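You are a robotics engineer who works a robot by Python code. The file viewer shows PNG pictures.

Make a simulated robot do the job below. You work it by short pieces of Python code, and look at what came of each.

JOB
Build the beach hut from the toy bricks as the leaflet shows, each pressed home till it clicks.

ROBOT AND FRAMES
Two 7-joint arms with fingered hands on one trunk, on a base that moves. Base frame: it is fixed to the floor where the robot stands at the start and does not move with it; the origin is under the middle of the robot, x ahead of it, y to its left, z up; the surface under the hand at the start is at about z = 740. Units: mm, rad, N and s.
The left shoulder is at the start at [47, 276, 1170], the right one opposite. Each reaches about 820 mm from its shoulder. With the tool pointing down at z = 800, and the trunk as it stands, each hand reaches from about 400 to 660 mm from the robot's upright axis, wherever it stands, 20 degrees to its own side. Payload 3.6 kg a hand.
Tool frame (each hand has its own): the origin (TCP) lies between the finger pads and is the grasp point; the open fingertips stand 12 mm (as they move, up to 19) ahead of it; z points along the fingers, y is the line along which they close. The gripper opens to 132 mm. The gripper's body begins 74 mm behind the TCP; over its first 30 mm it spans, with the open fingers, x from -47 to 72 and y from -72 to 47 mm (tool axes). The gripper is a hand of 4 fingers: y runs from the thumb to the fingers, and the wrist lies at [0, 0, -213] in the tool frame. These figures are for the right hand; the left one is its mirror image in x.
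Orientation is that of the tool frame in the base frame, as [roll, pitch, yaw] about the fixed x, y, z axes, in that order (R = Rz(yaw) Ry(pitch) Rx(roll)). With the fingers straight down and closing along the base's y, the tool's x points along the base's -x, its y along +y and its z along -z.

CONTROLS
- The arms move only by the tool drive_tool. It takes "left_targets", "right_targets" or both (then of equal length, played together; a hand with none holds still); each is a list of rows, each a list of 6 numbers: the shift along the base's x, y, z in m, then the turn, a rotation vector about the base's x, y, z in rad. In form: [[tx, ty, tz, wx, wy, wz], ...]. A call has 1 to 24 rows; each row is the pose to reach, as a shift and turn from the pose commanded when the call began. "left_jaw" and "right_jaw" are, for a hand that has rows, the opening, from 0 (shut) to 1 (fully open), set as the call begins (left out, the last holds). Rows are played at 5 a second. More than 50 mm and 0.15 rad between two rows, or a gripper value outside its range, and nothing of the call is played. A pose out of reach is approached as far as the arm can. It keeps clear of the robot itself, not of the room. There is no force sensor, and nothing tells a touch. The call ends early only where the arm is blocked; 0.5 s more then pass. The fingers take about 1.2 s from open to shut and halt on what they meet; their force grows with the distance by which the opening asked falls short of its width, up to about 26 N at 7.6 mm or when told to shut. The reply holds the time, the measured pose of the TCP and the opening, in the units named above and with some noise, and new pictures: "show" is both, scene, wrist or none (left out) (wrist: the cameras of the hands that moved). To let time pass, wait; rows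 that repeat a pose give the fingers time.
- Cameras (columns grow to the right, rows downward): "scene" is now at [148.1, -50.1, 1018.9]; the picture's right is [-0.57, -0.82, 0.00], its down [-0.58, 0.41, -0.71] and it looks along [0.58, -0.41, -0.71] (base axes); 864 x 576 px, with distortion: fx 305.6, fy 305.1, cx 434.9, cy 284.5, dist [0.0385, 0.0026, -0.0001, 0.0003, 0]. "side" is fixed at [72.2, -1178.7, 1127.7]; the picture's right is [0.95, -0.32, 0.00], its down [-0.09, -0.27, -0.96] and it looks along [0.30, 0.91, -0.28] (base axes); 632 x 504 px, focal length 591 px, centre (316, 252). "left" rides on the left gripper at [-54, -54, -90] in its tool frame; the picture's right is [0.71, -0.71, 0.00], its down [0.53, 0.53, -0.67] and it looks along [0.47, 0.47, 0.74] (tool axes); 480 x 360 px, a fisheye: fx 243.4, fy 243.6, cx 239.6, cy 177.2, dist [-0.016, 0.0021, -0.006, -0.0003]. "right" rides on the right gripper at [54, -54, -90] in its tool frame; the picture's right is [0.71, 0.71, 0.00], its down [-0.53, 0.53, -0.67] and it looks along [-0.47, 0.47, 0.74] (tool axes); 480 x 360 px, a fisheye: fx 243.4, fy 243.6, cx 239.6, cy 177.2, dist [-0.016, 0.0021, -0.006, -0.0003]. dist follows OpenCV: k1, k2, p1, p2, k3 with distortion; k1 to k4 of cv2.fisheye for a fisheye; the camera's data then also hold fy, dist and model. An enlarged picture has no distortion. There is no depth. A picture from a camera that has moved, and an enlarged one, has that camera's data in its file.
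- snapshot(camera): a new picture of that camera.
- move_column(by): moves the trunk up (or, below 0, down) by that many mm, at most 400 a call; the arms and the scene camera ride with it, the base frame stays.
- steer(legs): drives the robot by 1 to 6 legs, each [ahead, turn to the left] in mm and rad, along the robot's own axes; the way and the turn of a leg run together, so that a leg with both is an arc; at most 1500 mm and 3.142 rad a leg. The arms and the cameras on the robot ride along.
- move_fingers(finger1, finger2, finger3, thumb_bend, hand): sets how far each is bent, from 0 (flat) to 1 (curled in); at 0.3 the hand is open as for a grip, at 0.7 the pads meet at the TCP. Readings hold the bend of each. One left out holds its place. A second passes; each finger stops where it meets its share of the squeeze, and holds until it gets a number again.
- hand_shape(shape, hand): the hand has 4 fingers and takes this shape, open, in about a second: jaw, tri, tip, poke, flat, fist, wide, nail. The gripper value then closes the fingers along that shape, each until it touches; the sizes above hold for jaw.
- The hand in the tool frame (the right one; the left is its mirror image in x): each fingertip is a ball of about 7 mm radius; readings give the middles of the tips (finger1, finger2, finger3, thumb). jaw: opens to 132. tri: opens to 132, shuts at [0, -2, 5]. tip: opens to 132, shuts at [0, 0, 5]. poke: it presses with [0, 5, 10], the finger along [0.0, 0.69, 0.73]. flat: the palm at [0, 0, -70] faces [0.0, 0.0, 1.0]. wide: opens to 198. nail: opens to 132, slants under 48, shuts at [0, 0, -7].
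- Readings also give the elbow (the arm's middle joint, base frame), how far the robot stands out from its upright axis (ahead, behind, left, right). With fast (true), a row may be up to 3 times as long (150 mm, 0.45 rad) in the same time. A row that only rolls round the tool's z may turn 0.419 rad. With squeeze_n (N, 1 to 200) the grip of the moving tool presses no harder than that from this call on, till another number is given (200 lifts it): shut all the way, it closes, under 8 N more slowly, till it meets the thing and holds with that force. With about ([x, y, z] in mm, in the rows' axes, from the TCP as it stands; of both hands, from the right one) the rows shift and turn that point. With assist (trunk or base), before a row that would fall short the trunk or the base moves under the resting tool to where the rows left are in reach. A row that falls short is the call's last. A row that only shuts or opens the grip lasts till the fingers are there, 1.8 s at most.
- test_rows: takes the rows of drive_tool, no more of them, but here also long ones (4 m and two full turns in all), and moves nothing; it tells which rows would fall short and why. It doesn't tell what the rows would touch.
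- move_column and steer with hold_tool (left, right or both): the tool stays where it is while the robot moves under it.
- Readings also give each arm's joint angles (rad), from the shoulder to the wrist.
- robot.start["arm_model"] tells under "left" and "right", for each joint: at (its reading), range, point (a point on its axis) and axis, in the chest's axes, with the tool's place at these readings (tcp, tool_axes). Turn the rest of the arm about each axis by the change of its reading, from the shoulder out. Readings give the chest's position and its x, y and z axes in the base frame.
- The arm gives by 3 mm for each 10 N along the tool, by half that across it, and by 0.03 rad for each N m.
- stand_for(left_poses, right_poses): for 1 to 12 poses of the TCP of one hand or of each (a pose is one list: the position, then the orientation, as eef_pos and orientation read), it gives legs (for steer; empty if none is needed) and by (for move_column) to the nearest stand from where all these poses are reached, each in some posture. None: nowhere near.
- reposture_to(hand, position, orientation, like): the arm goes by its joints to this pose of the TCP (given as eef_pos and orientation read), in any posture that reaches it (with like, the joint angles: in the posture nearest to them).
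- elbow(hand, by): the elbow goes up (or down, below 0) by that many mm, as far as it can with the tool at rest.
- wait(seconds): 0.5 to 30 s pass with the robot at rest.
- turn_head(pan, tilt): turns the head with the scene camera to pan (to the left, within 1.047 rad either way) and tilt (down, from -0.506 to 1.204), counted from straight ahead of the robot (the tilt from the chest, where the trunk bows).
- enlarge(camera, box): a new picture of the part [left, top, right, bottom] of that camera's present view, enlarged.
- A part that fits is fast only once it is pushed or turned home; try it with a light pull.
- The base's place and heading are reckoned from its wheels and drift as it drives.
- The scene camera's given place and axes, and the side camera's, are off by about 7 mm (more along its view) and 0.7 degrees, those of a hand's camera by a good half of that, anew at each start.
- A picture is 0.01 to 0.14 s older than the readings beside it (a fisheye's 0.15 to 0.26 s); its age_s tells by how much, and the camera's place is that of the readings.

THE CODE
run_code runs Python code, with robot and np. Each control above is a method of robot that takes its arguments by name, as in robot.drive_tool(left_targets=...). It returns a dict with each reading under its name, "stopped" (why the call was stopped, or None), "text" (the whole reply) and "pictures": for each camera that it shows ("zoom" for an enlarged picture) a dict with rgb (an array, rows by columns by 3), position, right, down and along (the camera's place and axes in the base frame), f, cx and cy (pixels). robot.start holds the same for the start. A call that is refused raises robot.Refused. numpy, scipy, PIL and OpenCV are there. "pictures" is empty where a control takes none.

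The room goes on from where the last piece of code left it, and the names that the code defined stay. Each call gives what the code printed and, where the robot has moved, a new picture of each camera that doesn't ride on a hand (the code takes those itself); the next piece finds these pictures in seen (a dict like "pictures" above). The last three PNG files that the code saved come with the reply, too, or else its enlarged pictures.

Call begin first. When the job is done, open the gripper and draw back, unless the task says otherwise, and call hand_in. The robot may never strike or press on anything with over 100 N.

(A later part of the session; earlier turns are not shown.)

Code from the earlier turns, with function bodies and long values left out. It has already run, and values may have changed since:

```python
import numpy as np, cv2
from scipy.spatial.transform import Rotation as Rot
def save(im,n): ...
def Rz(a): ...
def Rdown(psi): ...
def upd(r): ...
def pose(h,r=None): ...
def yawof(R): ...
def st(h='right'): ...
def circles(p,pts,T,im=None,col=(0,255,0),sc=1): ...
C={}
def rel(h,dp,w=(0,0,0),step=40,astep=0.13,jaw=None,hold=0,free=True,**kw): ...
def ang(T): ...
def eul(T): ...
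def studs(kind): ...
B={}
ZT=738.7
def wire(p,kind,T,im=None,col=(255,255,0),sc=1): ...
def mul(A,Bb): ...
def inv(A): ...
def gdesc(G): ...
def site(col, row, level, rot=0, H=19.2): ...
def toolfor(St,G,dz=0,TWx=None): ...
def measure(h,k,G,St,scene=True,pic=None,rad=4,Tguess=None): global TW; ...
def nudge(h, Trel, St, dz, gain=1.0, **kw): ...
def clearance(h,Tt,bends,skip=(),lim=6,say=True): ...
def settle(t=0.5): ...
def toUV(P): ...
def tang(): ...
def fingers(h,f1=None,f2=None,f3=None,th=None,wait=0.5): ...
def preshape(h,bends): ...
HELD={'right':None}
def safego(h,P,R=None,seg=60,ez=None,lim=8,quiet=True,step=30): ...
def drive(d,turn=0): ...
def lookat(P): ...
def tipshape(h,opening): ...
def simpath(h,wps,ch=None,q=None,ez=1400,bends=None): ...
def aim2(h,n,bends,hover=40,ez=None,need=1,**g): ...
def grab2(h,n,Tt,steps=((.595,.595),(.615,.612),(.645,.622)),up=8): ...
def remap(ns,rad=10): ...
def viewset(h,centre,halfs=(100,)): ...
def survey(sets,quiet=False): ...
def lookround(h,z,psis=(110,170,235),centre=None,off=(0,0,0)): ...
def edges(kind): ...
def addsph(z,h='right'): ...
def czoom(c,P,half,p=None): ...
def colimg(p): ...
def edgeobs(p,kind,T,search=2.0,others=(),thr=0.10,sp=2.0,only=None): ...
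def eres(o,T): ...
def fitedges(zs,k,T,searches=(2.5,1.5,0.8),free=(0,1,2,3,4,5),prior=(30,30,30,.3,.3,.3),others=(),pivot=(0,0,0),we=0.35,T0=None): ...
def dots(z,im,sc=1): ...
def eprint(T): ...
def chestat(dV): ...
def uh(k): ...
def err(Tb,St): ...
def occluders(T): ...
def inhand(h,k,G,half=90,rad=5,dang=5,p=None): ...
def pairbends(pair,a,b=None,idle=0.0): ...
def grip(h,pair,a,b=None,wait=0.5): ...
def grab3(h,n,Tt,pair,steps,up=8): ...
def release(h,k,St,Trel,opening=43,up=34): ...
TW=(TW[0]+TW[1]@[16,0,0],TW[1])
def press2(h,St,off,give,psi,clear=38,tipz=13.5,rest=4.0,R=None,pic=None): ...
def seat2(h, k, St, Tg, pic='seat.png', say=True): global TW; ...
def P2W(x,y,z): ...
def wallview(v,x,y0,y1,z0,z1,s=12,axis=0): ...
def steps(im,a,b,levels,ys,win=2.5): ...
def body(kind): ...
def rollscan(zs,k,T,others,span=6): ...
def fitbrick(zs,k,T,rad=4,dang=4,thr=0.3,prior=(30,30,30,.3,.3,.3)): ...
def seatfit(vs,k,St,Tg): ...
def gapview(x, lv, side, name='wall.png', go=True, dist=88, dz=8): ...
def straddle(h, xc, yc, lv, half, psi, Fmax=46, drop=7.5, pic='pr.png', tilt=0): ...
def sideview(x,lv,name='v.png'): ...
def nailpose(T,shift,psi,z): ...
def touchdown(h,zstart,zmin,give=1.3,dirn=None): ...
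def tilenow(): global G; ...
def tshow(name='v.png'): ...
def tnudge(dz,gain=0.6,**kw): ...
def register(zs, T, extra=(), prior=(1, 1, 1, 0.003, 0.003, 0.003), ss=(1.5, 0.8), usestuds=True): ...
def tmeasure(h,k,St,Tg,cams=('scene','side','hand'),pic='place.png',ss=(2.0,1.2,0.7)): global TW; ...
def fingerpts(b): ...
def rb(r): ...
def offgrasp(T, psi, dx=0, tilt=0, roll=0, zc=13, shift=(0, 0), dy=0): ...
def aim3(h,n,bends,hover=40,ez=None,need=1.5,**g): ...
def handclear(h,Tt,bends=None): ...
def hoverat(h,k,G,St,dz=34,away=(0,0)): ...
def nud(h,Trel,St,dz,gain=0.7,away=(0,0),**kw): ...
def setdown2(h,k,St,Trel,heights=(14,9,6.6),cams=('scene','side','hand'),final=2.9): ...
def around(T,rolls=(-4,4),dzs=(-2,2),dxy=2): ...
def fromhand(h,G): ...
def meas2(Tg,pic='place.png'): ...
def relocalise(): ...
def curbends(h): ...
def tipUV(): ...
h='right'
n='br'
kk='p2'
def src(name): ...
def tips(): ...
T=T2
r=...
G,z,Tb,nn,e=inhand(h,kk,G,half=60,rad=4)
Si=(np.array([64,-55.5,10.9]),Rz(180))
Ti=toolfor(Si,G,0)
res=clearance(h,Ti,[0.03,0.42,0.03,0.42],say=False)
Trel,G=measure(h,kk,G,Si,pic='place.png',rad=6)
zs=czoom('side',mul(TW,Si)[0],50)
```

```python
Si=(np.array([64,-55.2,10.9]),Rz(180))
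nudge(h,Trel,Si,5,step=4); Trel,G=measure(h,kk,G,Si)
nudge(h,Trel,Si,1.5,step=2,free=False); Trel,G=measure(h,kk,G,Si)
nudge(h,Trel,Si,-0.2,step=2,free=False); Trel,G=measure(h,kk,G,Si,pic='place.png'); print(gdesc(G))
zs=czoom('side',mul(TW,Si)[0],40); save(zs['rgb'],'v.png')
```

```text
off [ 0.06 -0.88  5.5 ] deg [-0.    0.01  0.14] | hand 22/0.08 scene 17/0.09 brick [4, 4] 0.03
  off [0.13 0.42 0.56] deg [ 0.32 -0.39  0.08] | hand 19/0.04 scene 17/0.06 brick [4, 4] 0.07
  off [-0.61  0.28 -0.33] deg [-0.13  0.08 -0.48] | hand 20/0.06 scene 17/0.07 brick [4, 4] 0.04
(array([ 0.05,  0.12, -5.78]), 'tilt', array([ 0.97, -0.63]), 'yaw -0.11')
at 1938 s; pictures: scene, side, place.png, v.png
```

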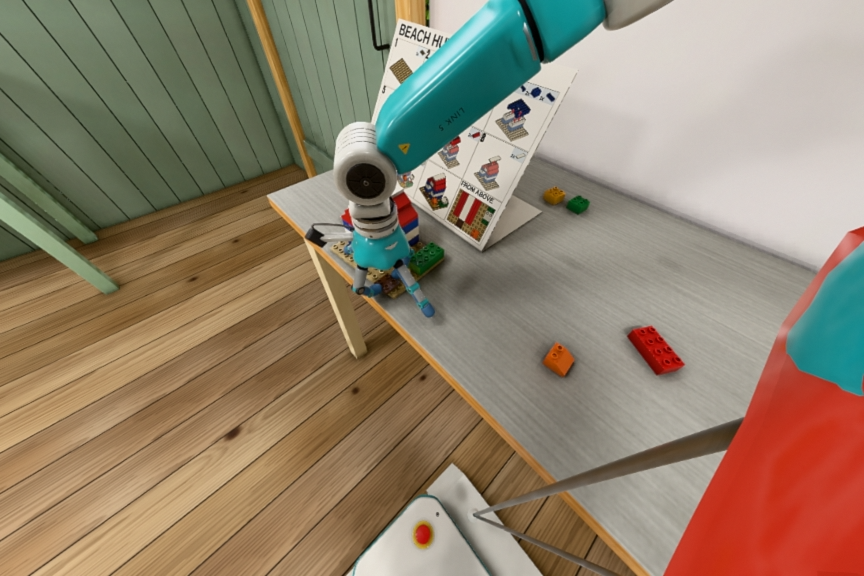

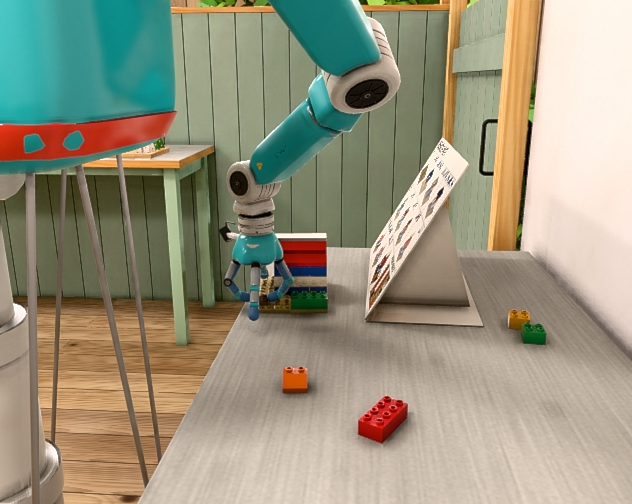

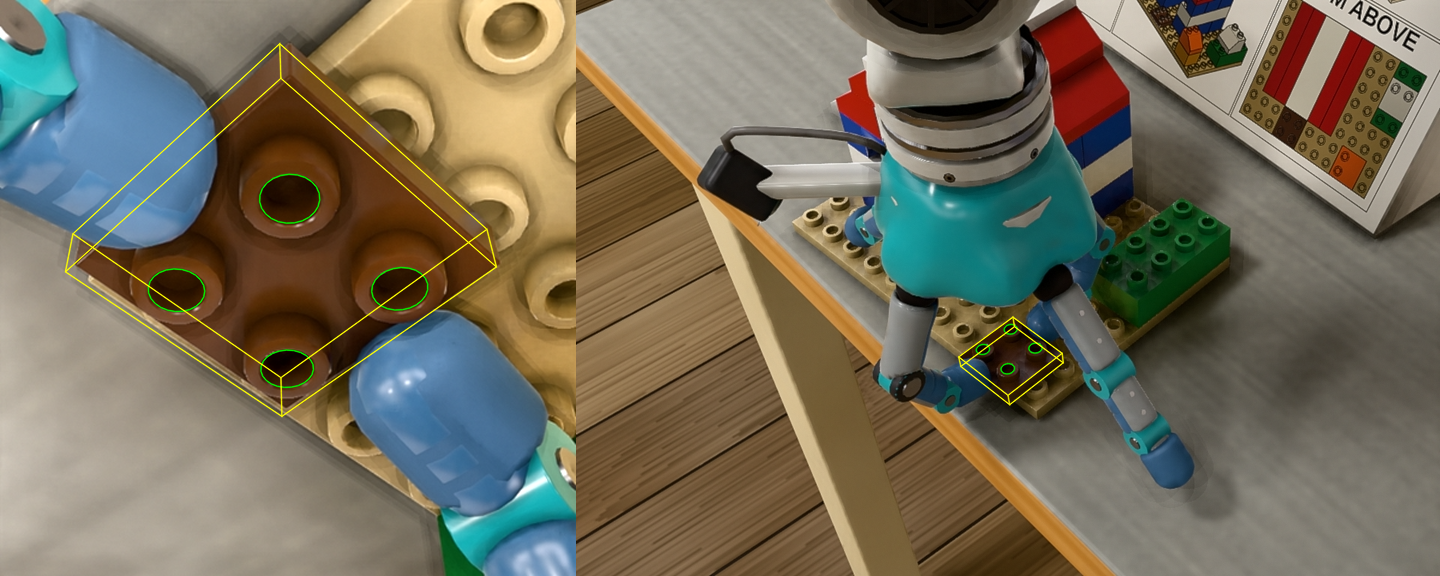

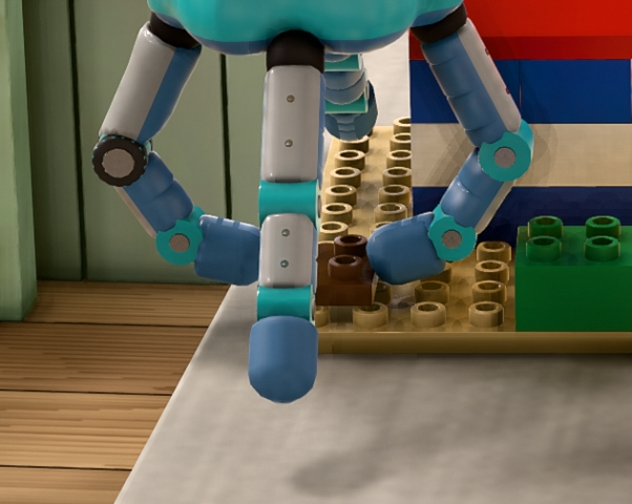

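```python
r=rel(h,[0,0,0],jaw=41/132,squeeze_n=200); print(r[h+'_shape'],r[h+'_fingertips'])
HELD[h]=None
r=rel(h,[0,0,25],step=8); settle(); print(r[h+'_shape'],r[h+'_fingertips'])
Trel,_=measure(h,kk,None,Si,Tguess=Trel,pic='place.png'); print(Trel)
zs=czoom('side',mul(TW,Si)[0],40); save(zs['rgb'],'v.png')
```

```text
nail [[97.2, -0.7, -10.1], [-0.5, 27.7, -6.5], [-96.2, 0.5, -8.9], [-0.1, -27.2, -7.4]]
nail [[97.2, -0.7, -10.1], [-0.5, 27.7, -6.5], [-96.2, 0.5, -8.9], [-0.1, -27.2, -7.4]]
  off [-0.54 -0.19 -0.39] deg [ 0.03 -0.52 -0.26] | hand 34/0.05 scene 24/0.08 brick [4, 4] 0.04
(array([ 63.36401861, -55.39326445,  10.50777032]), array([[-0.99994937, -0.00449319, -0.00900394],
       [ 0.00449745, -0.99998978, -0.00045244],
       [-0.00900182, -0.00049291,  0.99995936]]))
at 1941 s; pictures: scene, side, place.png, v.png
```

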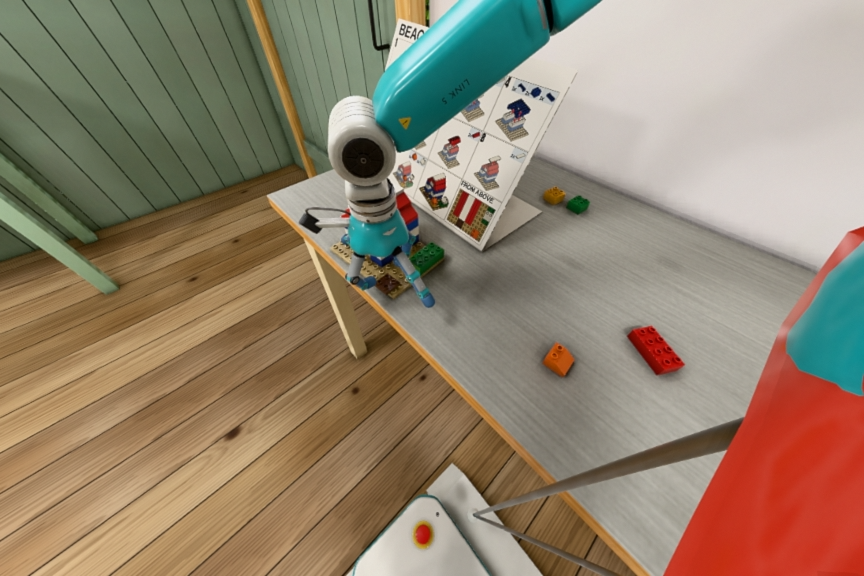

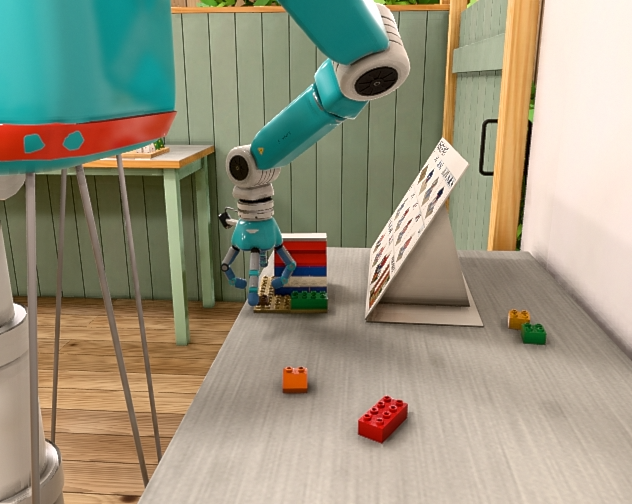

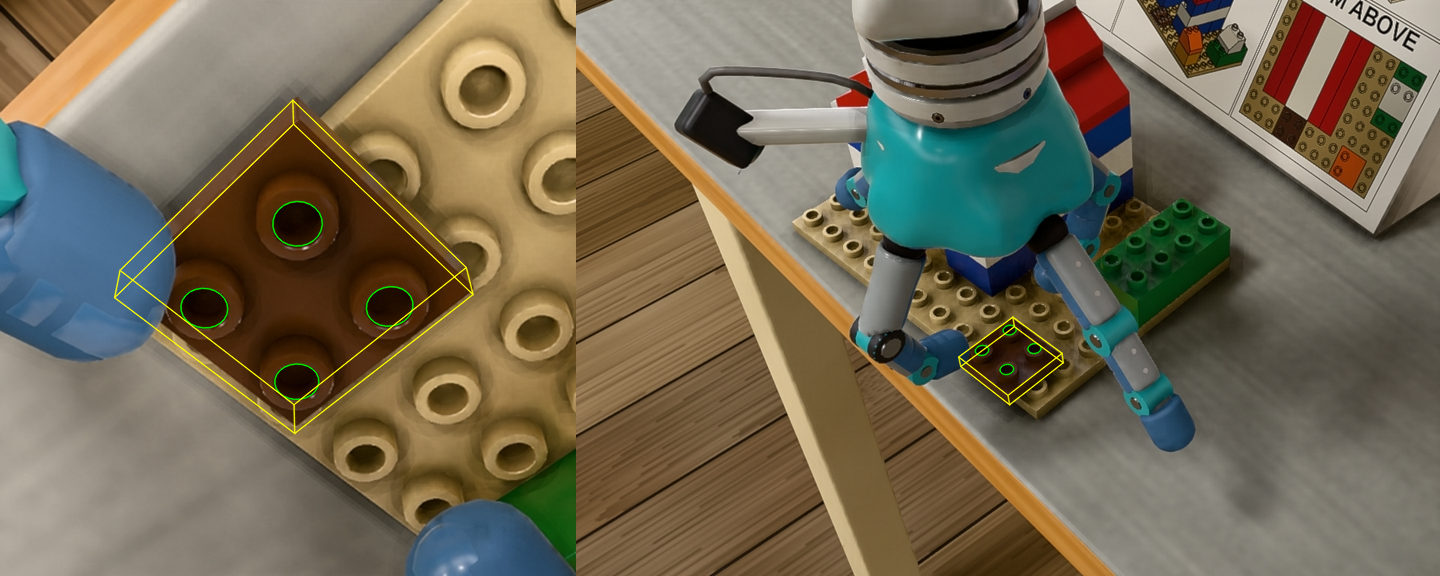

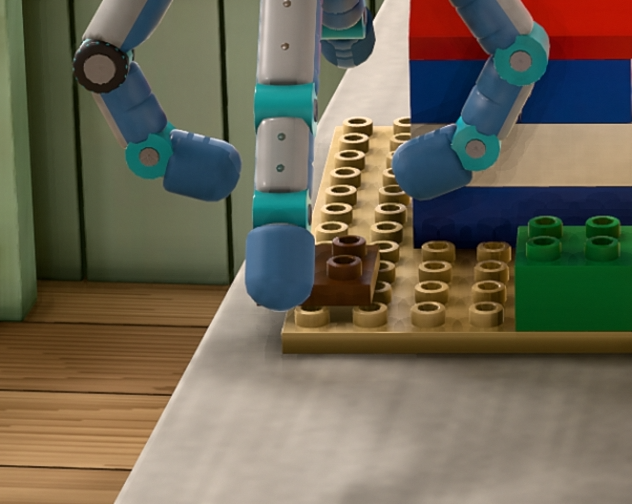

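```python
Ti_=Trel
safego(h,C[h][0]+[0,0,25],step=10)
safego(h,P2W(190,-70,75),step=20)
upd(robot.hand_shape(shape='jaw',hand=h))
bends=[rb(26.5),1.0,rb(26.5),0.0]
r=preshape(h,bends); print(r[h+'_bend'],r[h+'_fingertips'])
def tiltgrip(Tr,roll=-31,fy=-9,zb=7.3-10.5):
    # Tr: part in the plate frame; ball middles fy in front of its middle, zb over its stud tops
    a=ang(Tr); a=a-90*round(a/90)
    R=Rdown(ang(TW)+360+a)@Rot.from_euler('x',roll,degrees=True).as_matrix()
    c=TW[0]+TW[1]@(Tr[0]+Rz(a)@[0,fy,zb]); return (c-R@[0,0,5.2],R)
Tg=tiltgrip(Ti_); print(toUV(Tg[0])); print(clearance(h,Tg,bends,say=False))
G0=mul(inv(Tg),mul(TW,Ti_)); St=site(3.5,0.5,6.4,180); Tp=toolfor(St,G0,6.6); print(toUV(Tp[0])); print(clearance(h,Tp,[rb(22),1,rb(22),0],say=False))
for dV in (150,200,240):
    print(dV); simpath(h,[(Tg[0]+[0,0,50],Tg[1]),Tg,(Tp[0]+[0,0,15],Tp[1]),Tp],ch=chestat(dV),ez=1150,bends=bends)
```

```text
at [349. -99. 805.] elbow z 1178.1 arm 163 hand (18, 'f1-hut+4') q [ 1.08  0.67 -1.62  1.42 -1.88  1.02 -0.61]
  at [ 345. -227.  824.] elbow z 1184.8 arm 155 hand (19, 'f1-hut+4') q [ 1.02  0.83 -1.7   1.96 -2.18  1.11 -0.17]
[0.57, 1.0, 0.57, 0.0] [[28.2, 0.4, 5.2], [-0.1, -17.1, -39.1], [-27.8, 0.5, 4.7], [0.2, -96.0, -12.2]]
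[ 336.43430643 -100.35391429  761.24129522]
{'f1': (-1.0, 'plate'), 'f2': (34.4, 'plate'), 'f3': (3.3, 'plate'), 'th': (56.5, 'table'), 'palm': (54.5, 'built12'), 'cam': (94.1, 'table')}
[336.01567009 -12.74219479 763.73923031]
{'f1': (0.9, 'plate'), 'f2': (12.7, 'built10'), 'f3': (0.5, 'plate'), 'th': (57.3, 'table'), 'palm': (33.2, 'built15'), 'cam': (96.6, 'table')}
150
   [ 336. -100.  811.] miss 0.0 elbow [ 470.  -87. 1150.] [ 1.1   0.41 -1.86  1.75 -2.12  1.59  0.09] arm 178 hand (30, 'f1-hut+4')
   [ 336. -100.  761.] miss 0.0 elbow [ 428.  -81. 1150.] [ 1.16  0.27 -2.08  1.57 -2.04  1.36  0.13] arm 213 hand (38, 'f1-hut+4')
   [336. -13. 779.] miss 0.0 elbow [ 439.  -82. 1150.] [ 1.13  0.31 -1.88  1.34 -2.05  1.42 -0.18] arm 204 hand (17, 'f2-hut+4')
   [336. -13. 764.] miss 0.0 elbow [ 425.  -81. 1150.] [ 1.15  0.26 -1.97  1.28 -2.    1.34 -0.17] arm 216 hand (17, 'f2-hut+4')
200
   [ 336. -100.  811.] miss 0.0 elbow [ 459.  -35. 1150.] [ 1.12  0.36 -1.97  1.87 -2.11  1.58  0.28] arm 188 hand (30, 'f1-hut+4')
   [ 336. -100.  761.] miss 0.0 elbow [ 414.  -31. 1150.] [ 1.18  0.22 -2.18  1.69 -2.04  1.34  0.32] arm 214 hand (38, 'f1-hut+4')
   [336. -13. 779.] miss 0.0 elbow [ 446.  -33. 1150.] [ 1.13  0.33 -1.94  1.52 -2.08  1.45 -0.  ] arm 199 hand (17, 'f2-hut+4')
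   [336. -13. 764.] miss 0.0 elbow [ 432.  -32. 1150.] [ 1.15  0.28 -2.02  1.46 -2.04  1.37  0.01] arm 211 hand (17, 'f2-hut+4')
240
   [ 336. -100.  811.] miss 0.0 elbow [ 441.    8. 1150.] [ 1.15  0.3  -2.06  1.94 -2.09  1.55  0.44] arm 204 hand (30, 'f1-hut+4')
   [ 336. -100.  761.] miss 0.0 elbow [ 392.    8. 1150.] [ 1.2   0.14 -2.26  1.76 -2.03  1.31  0.48] arm 214 hand (38, 'f1-hut+4')
   [336. -13. 779.] miss 0.0 elbow [ 444.    7. 1150.] [ 1.14  0.31 -2.01  1.64 -2.08  1.45  0.14] arm 201 hand (17, 'f2-hut+4')
   [336. -13. 764.] miss 0.0 elbow [ 430.    9. 1150.] [ 1.16  0.27 -2.08  1.58 -2.05  1.38  0.15] arm 214 hand (17, 'f2-hut+4')
at 1949 s; pictures: scene, side
```

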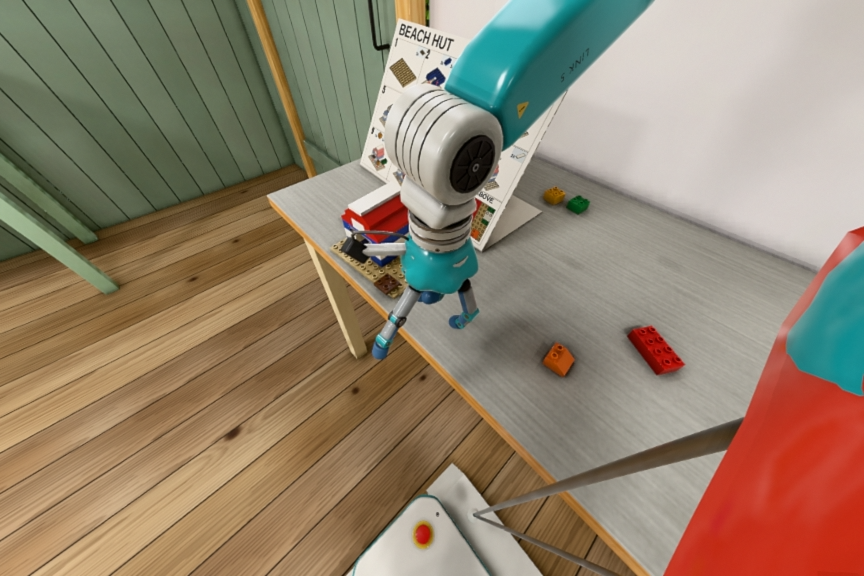

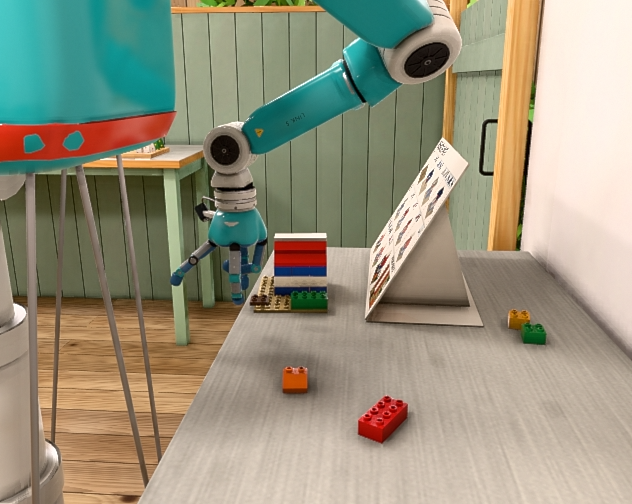

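```python
drive(200); lookat(P2W(0,-30,20)); relocalise(); st(h)
```

```text
base UV [ 134. -342.] heading 88.2
[ 345. -229.  824.] elbow [ 608. -148. 1110.] 48
  drift at plate [-0.  -0.5  0. ] 0.11 38 0.05 z 749.6
base UV [ 133. -341.] heading 88.1
right t 1954.8 p [ 244.3 -340.8  823.2] psi -105.8 z [ 0.015  0.006 -1.   ] w 86.8 q [0.709, 0.808, -1.89, 2.393, -2.735, 1.419, 0.274] el [518.4, -357.3, 1109.8]
at 1955 s; pictures: scene, side, 3798_zoom.png
```

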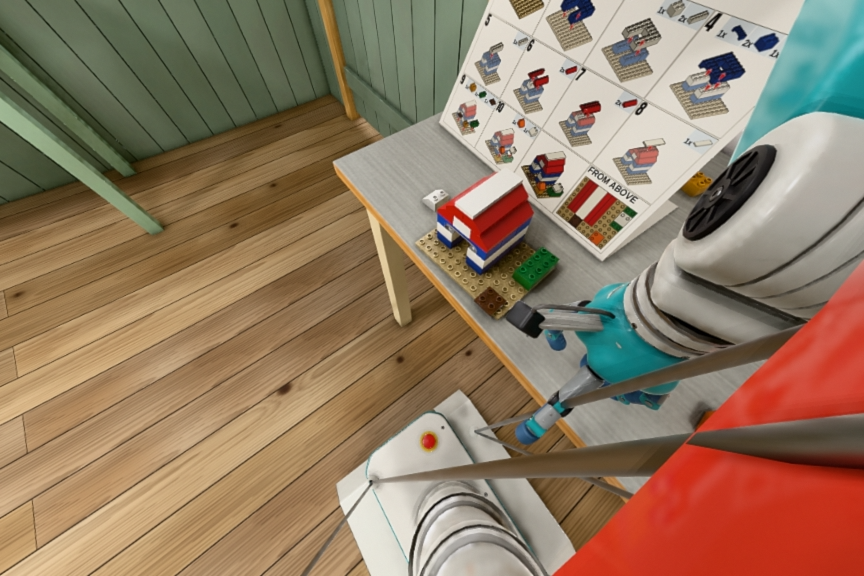

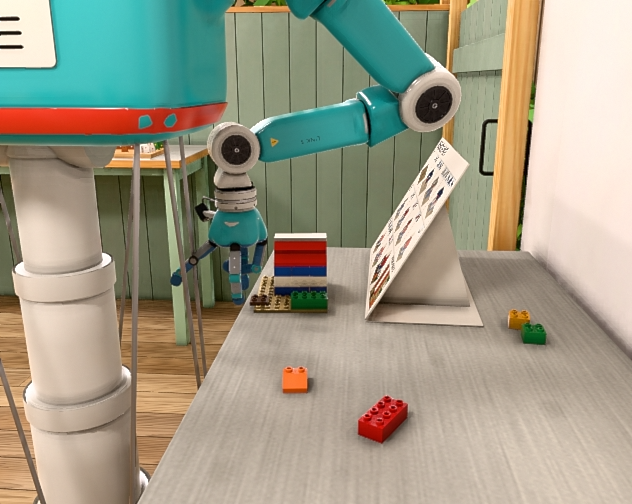

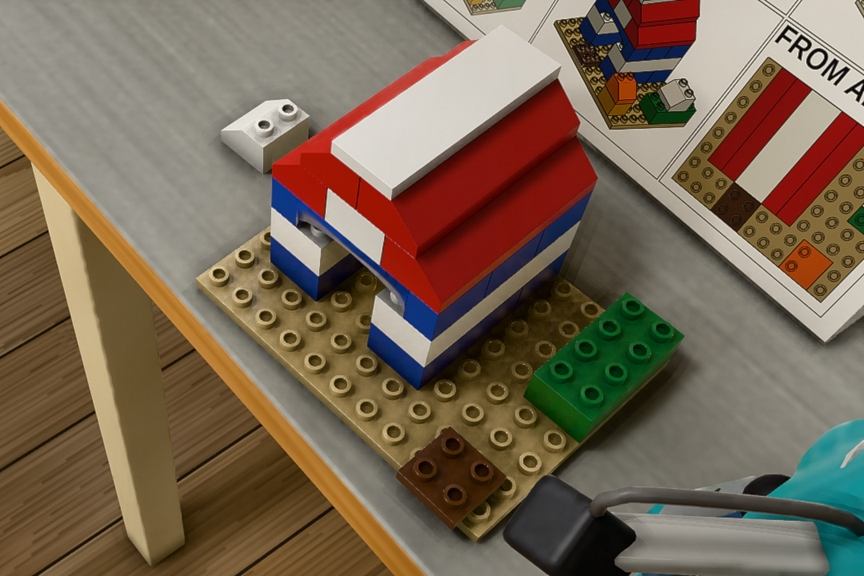

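```python
uU=np.r_[np.cos(np.radians(tang())),np.sin(np.radians(tang())),0]
Tg=tiltgrip(Ti_)
safego(h,P2W(120,-80,75),seg=35,step=18,ez=1150)
safego(h,Tg[0]+[0,0,55],Tg[1],seg=35,step=18,ez=1150)
safego(h,Tg[0]+[0,0,14],seg=35,step=10); settle()
Ti2,_=measure(h,kk,None,Si,Tguess=Ti_,pic='place.png')
zs=czoom('side',mul(TW,Si)[0],40); save(zs['rgb'],'v.png')
G=mul(inv(pose(h)),mul(TW,Ti2))
G,z,Tb,nn,e=inhand(h,kk,G,half=60,rad=4); print(gdesc(G),nn,e.max(),Tb[0]-mul(TW,Ti2)[0],eul(Tb)); print(gdesc(G0))
```

```text
at [ 329. -158.  825.] elbow z 1184.8 arm 119 hand (69, 'f1-hut+4') q [ 1.13  0.68 -2.08  2.26 -2.49  1.14  0.44]
  at [ 337. -100.  816.] elbow z 1174.3 arm 184 hand (30, 'f1-hut+4') q [ 1.23  0.33 -2.06  1.88 -2.03  1.48  0.34]
  at [ 336. -100.  775.] elbow z 1147.7 arm 209 hand (29, 'f1-hut+4') q [ 1.15  0.28 -2.1   1.74 -2.08  1.43  0.3 ]
  off [-0.52 -0.13 -0.29] deg [-0.08 -0.22 -0.36] | hand 37/0.04 scene 18/0.08 brick [4, 0] 0.01
(array([-0.44,  3.07, 18.5 ]), 'tilt', array([29.41, -0.23]), 'yaw -0.10') 4 0.016517325533933844 [-0.39952483 -1.19261702  1.12500741] [ 0.07  0.17 74.51]
(array([0.  , 9.36, 7.09]), 'tilt', array([29.48, -0.52]), 'yaw -0.27')
at 1963 s; pictures: scene, side, place.png, v.png
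```

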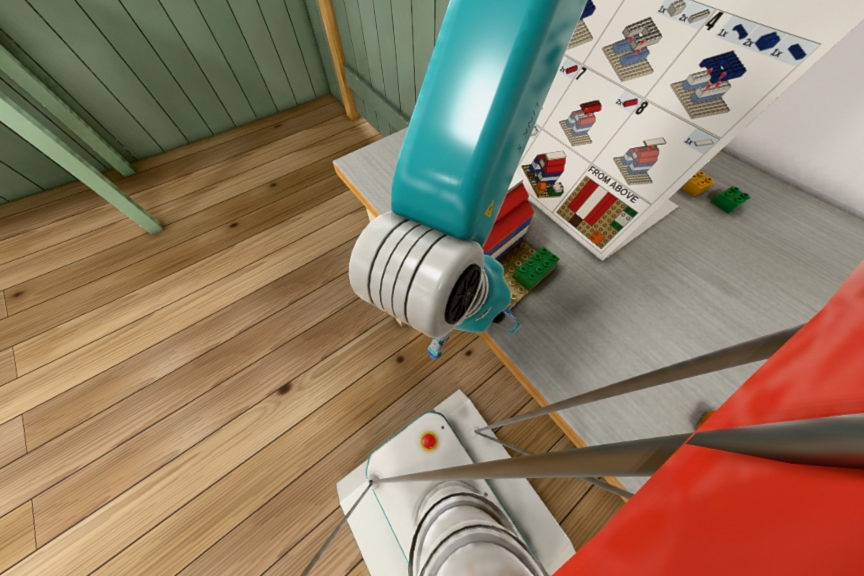

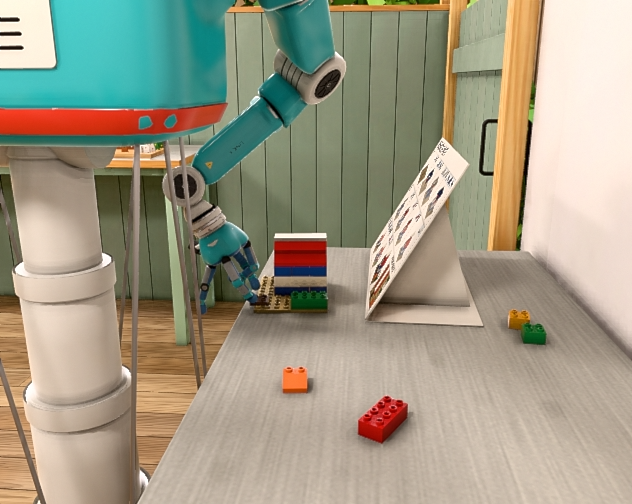

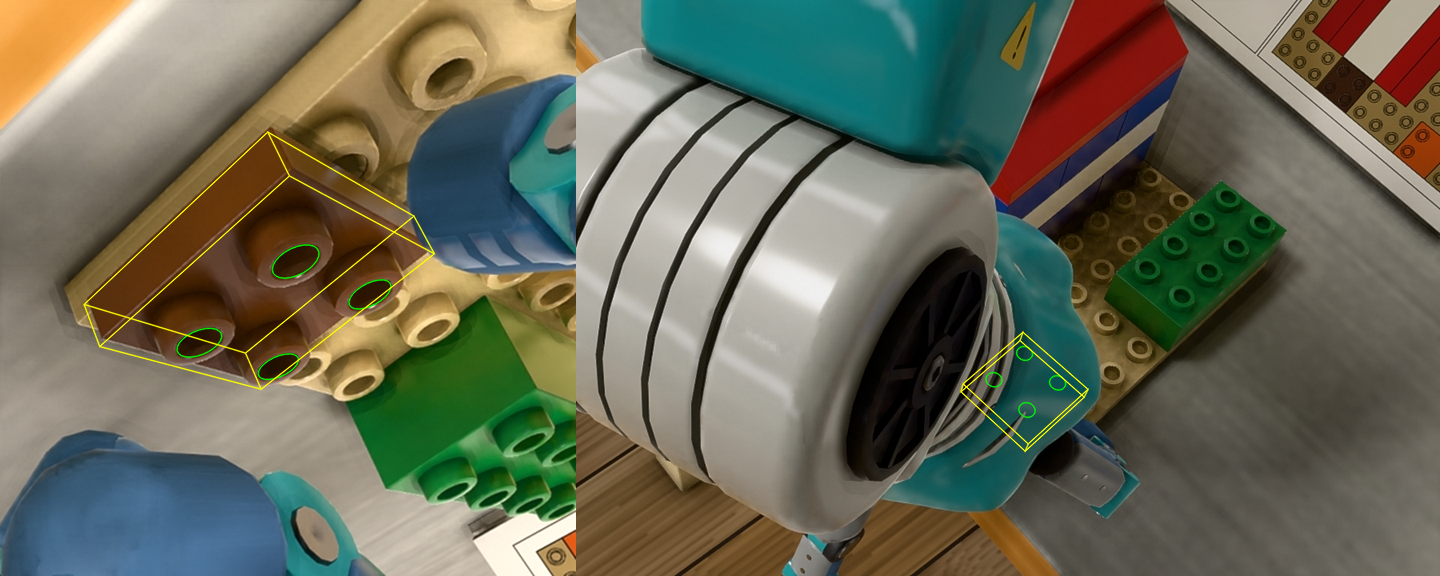

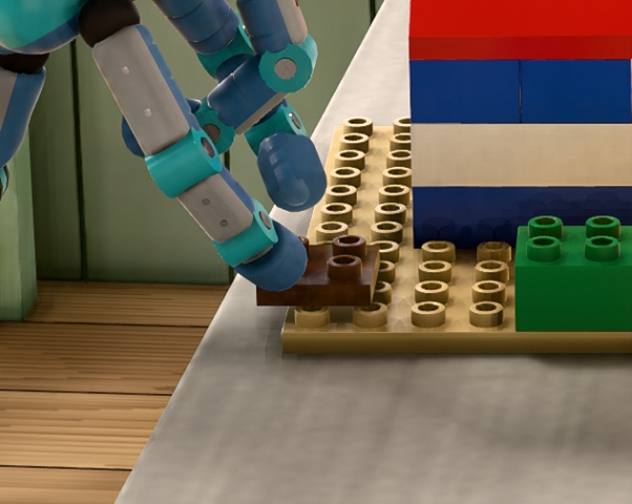

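```python
r=grip(h,'x',rb(24.6)); print(tips())
def toG(G,G0,dz=0,**kw):
    d=pose(h)[1]@(G[0]-G0[0])+[0,0,dz]; print('  move',d.round(2)); rel(h,d,step=3,free=False,hold=1,**kw); settle()
    Gn=(G0[0]-pose(h)[1].T@[0,0,dz],G[1])
    Gn,z,Tb,nn,e=inhand(h,kk,Gn,half=60,rad=3); print('  ',gdesc(Gn),nn,(pose(h)[1]@(Gn[0]-G0[0])).round(2)); return Gn,z,Tb
G,z,Tb=toG(G,G0,3.5)
G,z,Tb=toG(G,G0,0)
save(dots(z,wire(z,kk,Tb,circles(z,studs(kk),Tb,sc=1.5),sc=1.5),1.5),'pick.png')
zs=czoom('side',mul(TW,Si)[0],25); save(zs['rgb'],'v.png'); print(tips(), pose(h)[0]-C[h][0])
```

```text
[[24.9, 0.6, 5.4], [-24.6, -0.1, 4.7]]
  move [ 0.32 -0.53 -9.52]
   (array([0.11, 7.96, 9.57]), 'tilt', array([29.32, -0.19]), 'yaw -0.05') 4 [ 0.1   0.09 -2.85]
  move [ 0.1   0.09 -2.85]
   (array([0.31, 8.77, 6.97]), 'tilt', array([29.35, -0.14]), 'yaw -0.12') 4 [-0.46  0.45 -0.2 ]
[[24.9, 0.6, 5.4], [-24.6, -0.1, 4.7]] [ 0.21749571 -0.76112792 -0.40969105]
at 1967 s; pictures: scene, side, pick.png, v.png
```

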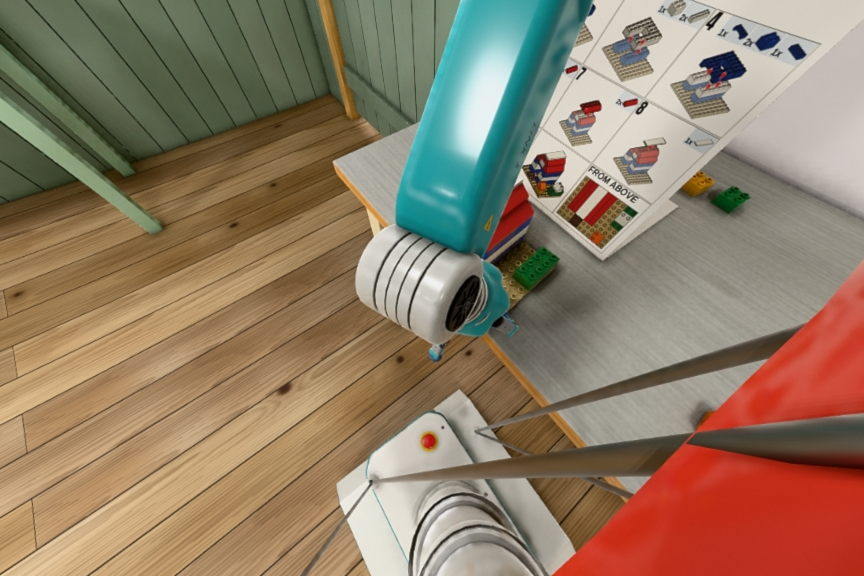

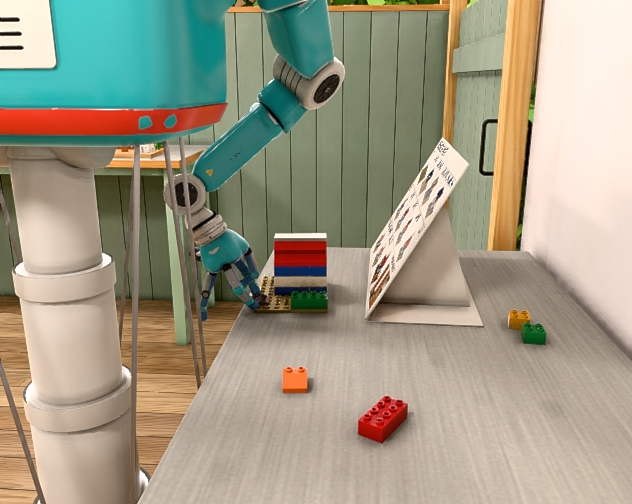

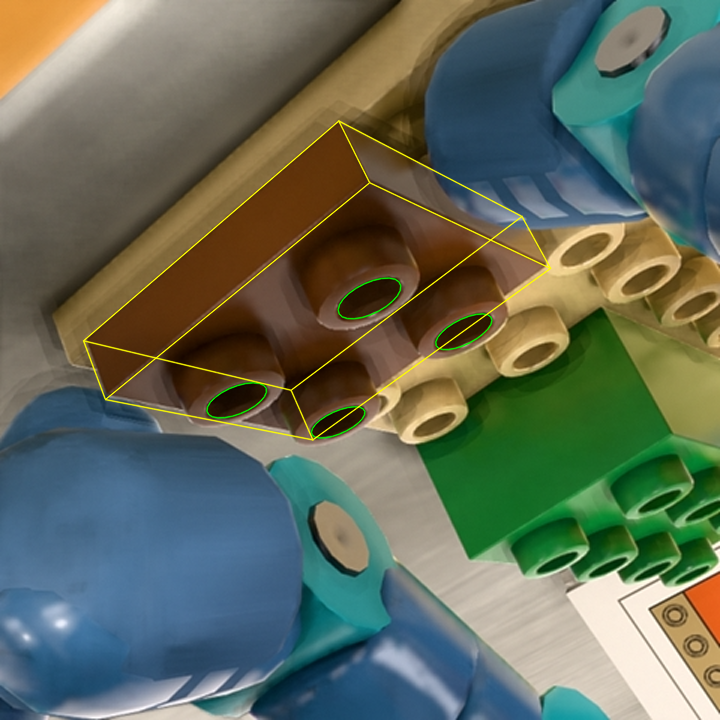

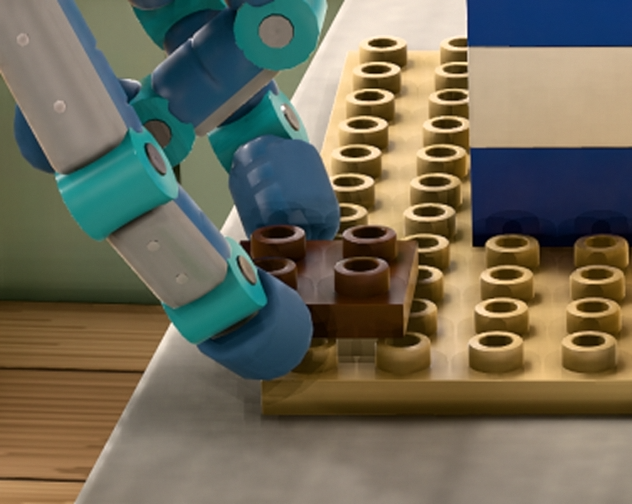

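```python
rel(h,[0,0,0],squeeze_n=6)
r=grip(h,'x',rb(18),wait=0.5); print(tips()); settle(); print(tips())
G1,z,Tb,nn,e=inhand(h,kk,G,half=60,rad=3); print(gdesc(G1),nn)
rel(h,[0,0,4],step=2,free=False); settle(); print(tips())
G2,z,Tb,nn,e=inhand(h,kk,G1,half=60,rad=4); print(gdesc(G2),nn)
settle(1.5); print(tips())
G2,z,Tb,nn,e=inhand(h,kk,G2,half=60,rad=4); print(gdesc(G2),nn)
save(dots(z,wire(z,kk,Tb,circles(z,studs(kk),Tb,sc=1.5),sc=1.5),1.5),'pick.png')
zs=czoom('side',mul(TW,Si)[0],25); save(zs['rgb'],'v.png')
```

```text
[[20.4, -0.1, 5.9], [-21.3, 0.8, 5.7]]
[[22.0, -0.7, 6.0], [-20.6, 0.1, 7.0]]
(array([0.53, 8.8 , 6.99]), 'tilt', array([25.49, -0.23]), 'yaw -0.18') 4
[[22.0, -0.7, 6.0], [-20.6, 0.1, 7.0]]
(array([0.93, 8.26, 9.12]), 'tilt', array([30.03, -0.68]), 'yaw -0.40') 4
[[22.0, -0.7, 6.0], [-20.6, 0.1, 7.0]]
(array([0.83, 8.39, 9.3 ]), 'tilt', array([29.96, -0.75]), 'yaw -0.35') 4
at 1972 s; pictures: scene, side, pick.png, v.png
```

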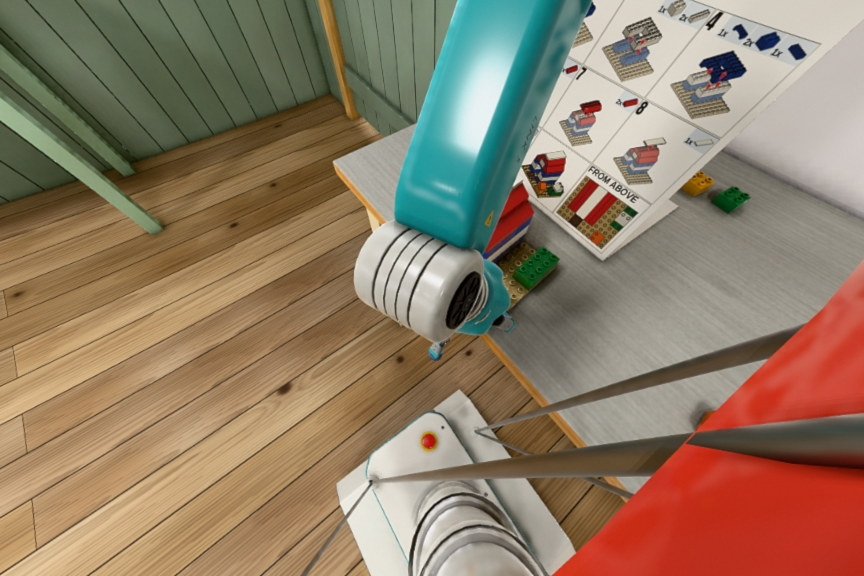

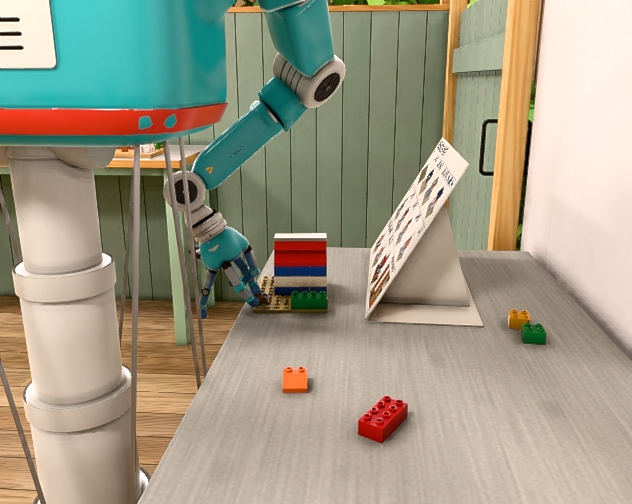

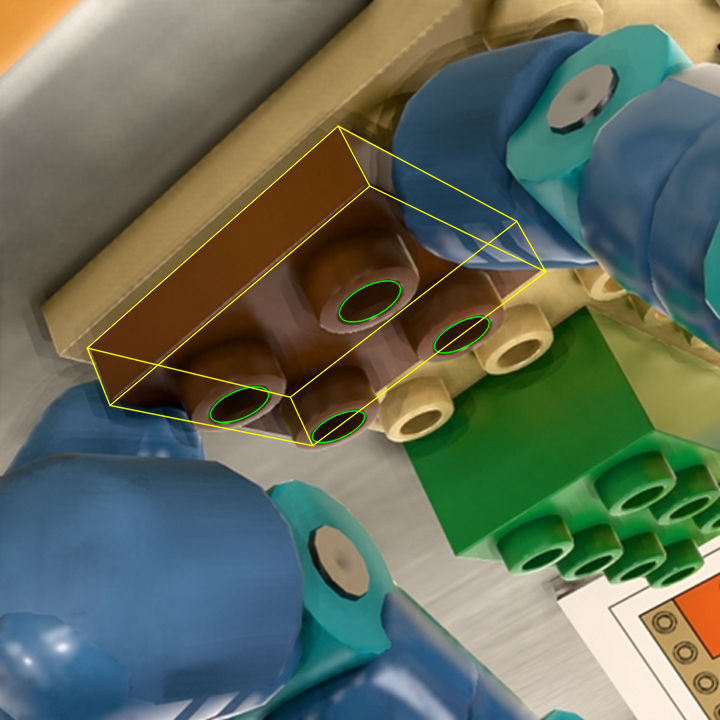

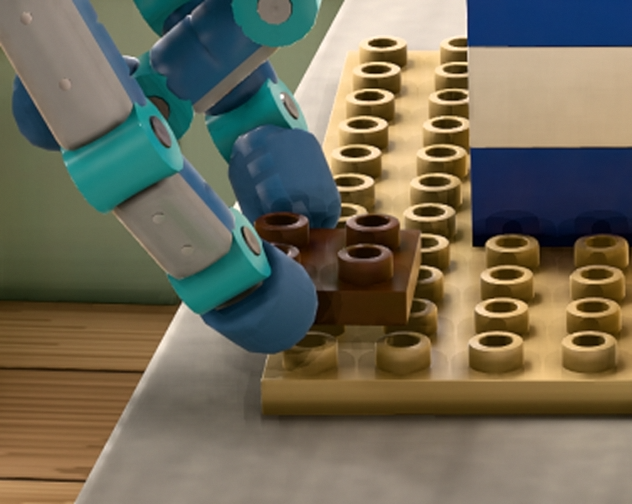

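```python
G=G2; HELD[h]=(kk,G)
rel(h,[0,0,4],step=2,free=False); settle()
G,z,Tb,nn,e=inhand(h,kk,G,half=60,rad=3); print(gdesc(G),nn,tips())
if nn==4 and G[0][2]<10.3:
    d=TW[1]@np.array([-24-64.0,3.0,0]); rel(h,d,step=9); settle()
    St=site(3.5,0.5,6.4,180)
    Trel,G=measure(h,kk,G,St,scene=False,pic='place.png',rad=4); print(gdesc(G),tips())
    zs=czoom('side',mul(TW,St)[0],25); save(zs['rgb'],'v.png')
```

```text
(array([0.92, 8.27, 9.13]), 'tilt', array([30.08, -0.79]), 'yaw -0.30') 4 [[22.0, -0.7, 6.0], [-20.6, 0.1, 7.0]]
  off [-0.42 -4.09 10.54] deg [-1.96 -1.17 -0.33] | hand 18/0.06 brick [4] 0.02
(array([1.08, 7.94, 9.26]), 'tilt', array([31.04, -1.25]), 'yaw -0.74') [[22.0, -0.7, 6.0], [-20.6, 0.1, 7.0]]
at 1977 s; pictures: scene, side, place.png, v.png
```

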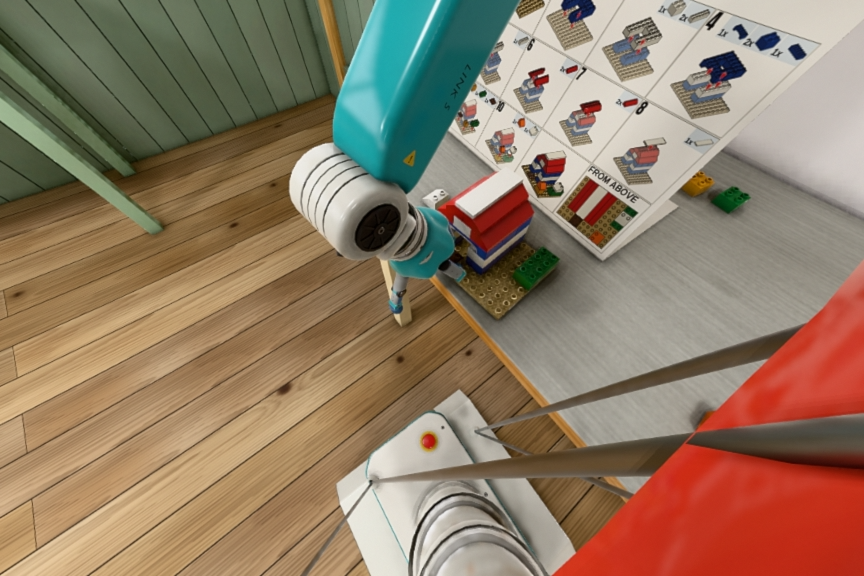

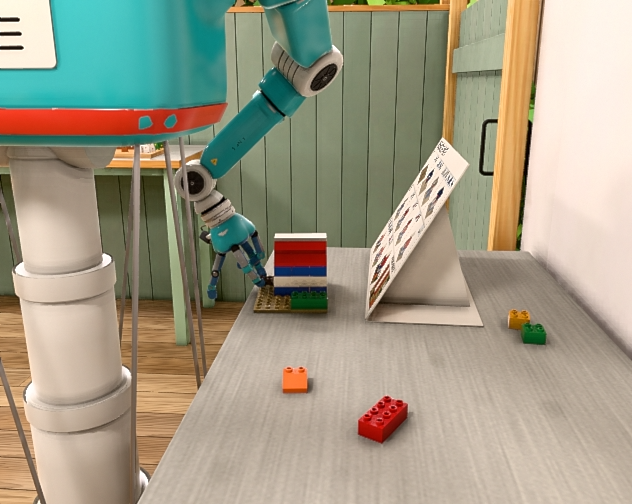

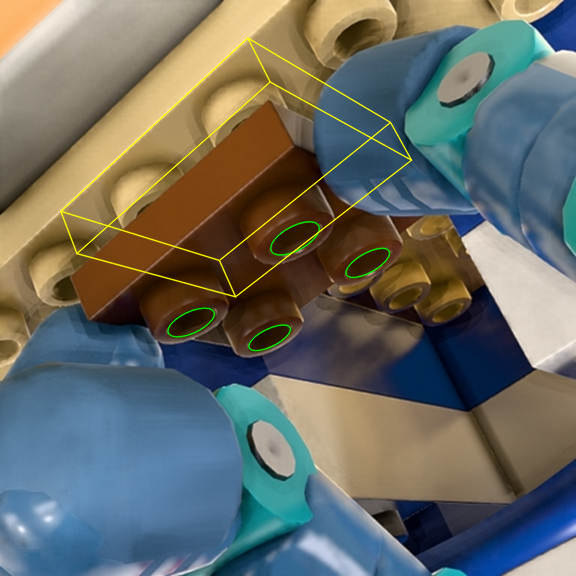

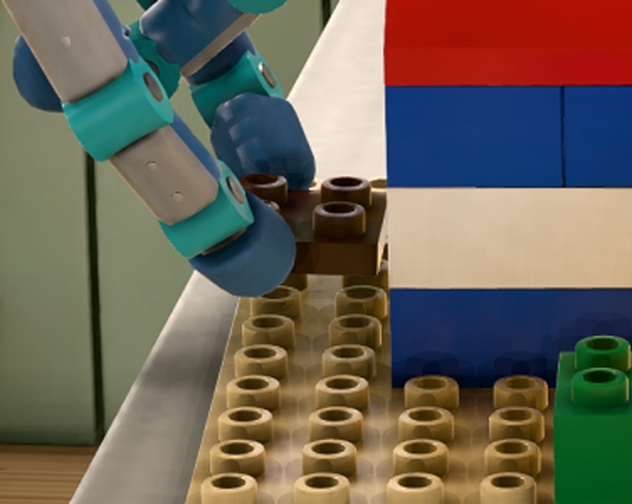

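```python
Sa=(St[0]+[0,-1.2,0],St[1])
nudge(h,Trel,Sa,7.0,step=3); Trel,G=measure(h,kk,G,St,scene=False)
Tg_=nud(h,Trel,St,5.2,gain=0.8,away=(0,-0.3),step=2,free=False); Trel,G=measure(h,kk,G,St,scene=False,pic='place.png'); print(gdesc(G),tips())
zs=czoom('side',mul(TW,St)[0],22); save(wire(zs,kk,mul(TW,Trel),sc=1) if False else zs['rgb'],'v.png')
print(src('tmeasure')); print(src('meas2')); print(src('fromhand'))
```

```text
off [ 0.48 -1.19  6.05] deg [0.15 0.27 0.36] | hand 17/0.05 brick [4] 0.03
  off [-0.24 -0.01  5.34] deg [-0.28 -0.29  0.23] | hand 19/0.06 brick [4] 0.04
(array([1.12, 7.9 , 9.41]), 'tilt', array([31.23, -1.24]), 'yaw -0.89') [[22.0, -0.7, 6.0], [-20.6, 0.1, 7.0]]
('lib30.py', "def tmeasure(h,k,St,Tg,cams=('scene','side','hand'),pic='place.png',ss=(2.0,1.2,0.7),starts=()):\n    global TW\n    Pc=mul(TW,Tg)[0]; vs=[]; info=''; ex=[(k,(Tg[0]-[0,0,SH-0.5],Tg[1]))]\n    z=czoom('scene',(TW[0]+Pc)/2,78); Ts,ns,es=fitstruct([z],TW,[(k,Tg)]); TW=(Ts[0]*[1,1,0]+[0,0,TW[0][2]],Rz(ang(Ts)))\n    Ts,s_=register([z],Ts,ex); vs.append(reframe(z,Ts)); info+=' scene '+s_\n    if 'side' in cams:\n        z=czoom('side',Pc-[0,0,15],42); T,s_=register([z],TW,ex,prior=(1,1,1,.001,.001,.001)); vs.append(reframe(z,T)); info+=' side '+s_\n    if 'hand' in cams:\n        zs=[czoom(h,Pc-[0,0,5],110)]+viewset(h,Pc)[1:]; T,s_=register(zs,TW,ex,prior=(1.5,1.5,1.5,.01,.01,.01),ss=(2.5,1.5,0.8)); vs.append(reframe(zs[0],T)); info+=' hand '+s_\n    best=(-1,); VS[:]=vs\n    for Ti in [Tg]+list(starts):\n        T,n,e=fitedges(vs,k,Ti,searches=ss,others=list(BUILT) if k[0]!='t' else (),prior=(10,10,10,.1,.1,.1))\n        sc=sum((o['w']*np.exp(-eres(o,T)**2/(2*0.25**2))).sum() for o in EO)\n        if sc>best[0]: best=(sc,T,n,e,list(EO))\n    sc,T,n,e=best[:4]; EO[:]=best[4]; info+='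 score %d'%sc; d,w=err(T,St)\n    print('  off',d.round(2),'deg',w.round(2),'|',info,'part',n,'%.2f'%np.median(e))\n    if pic: save(np.hstack([dots(v,wire(v,k,T,sc=470/v['rgb'].shape[0]),470/v['rgb'].shape[0]) for v in vs]),pic)\n    return T\n\n")
None
('lib30.py', 'def fromhand(h,G): return mul(inv(TW),mul(pose(h),G))\n\n')
at 1979 s; pictures: scene, side, place.png, v.png
```

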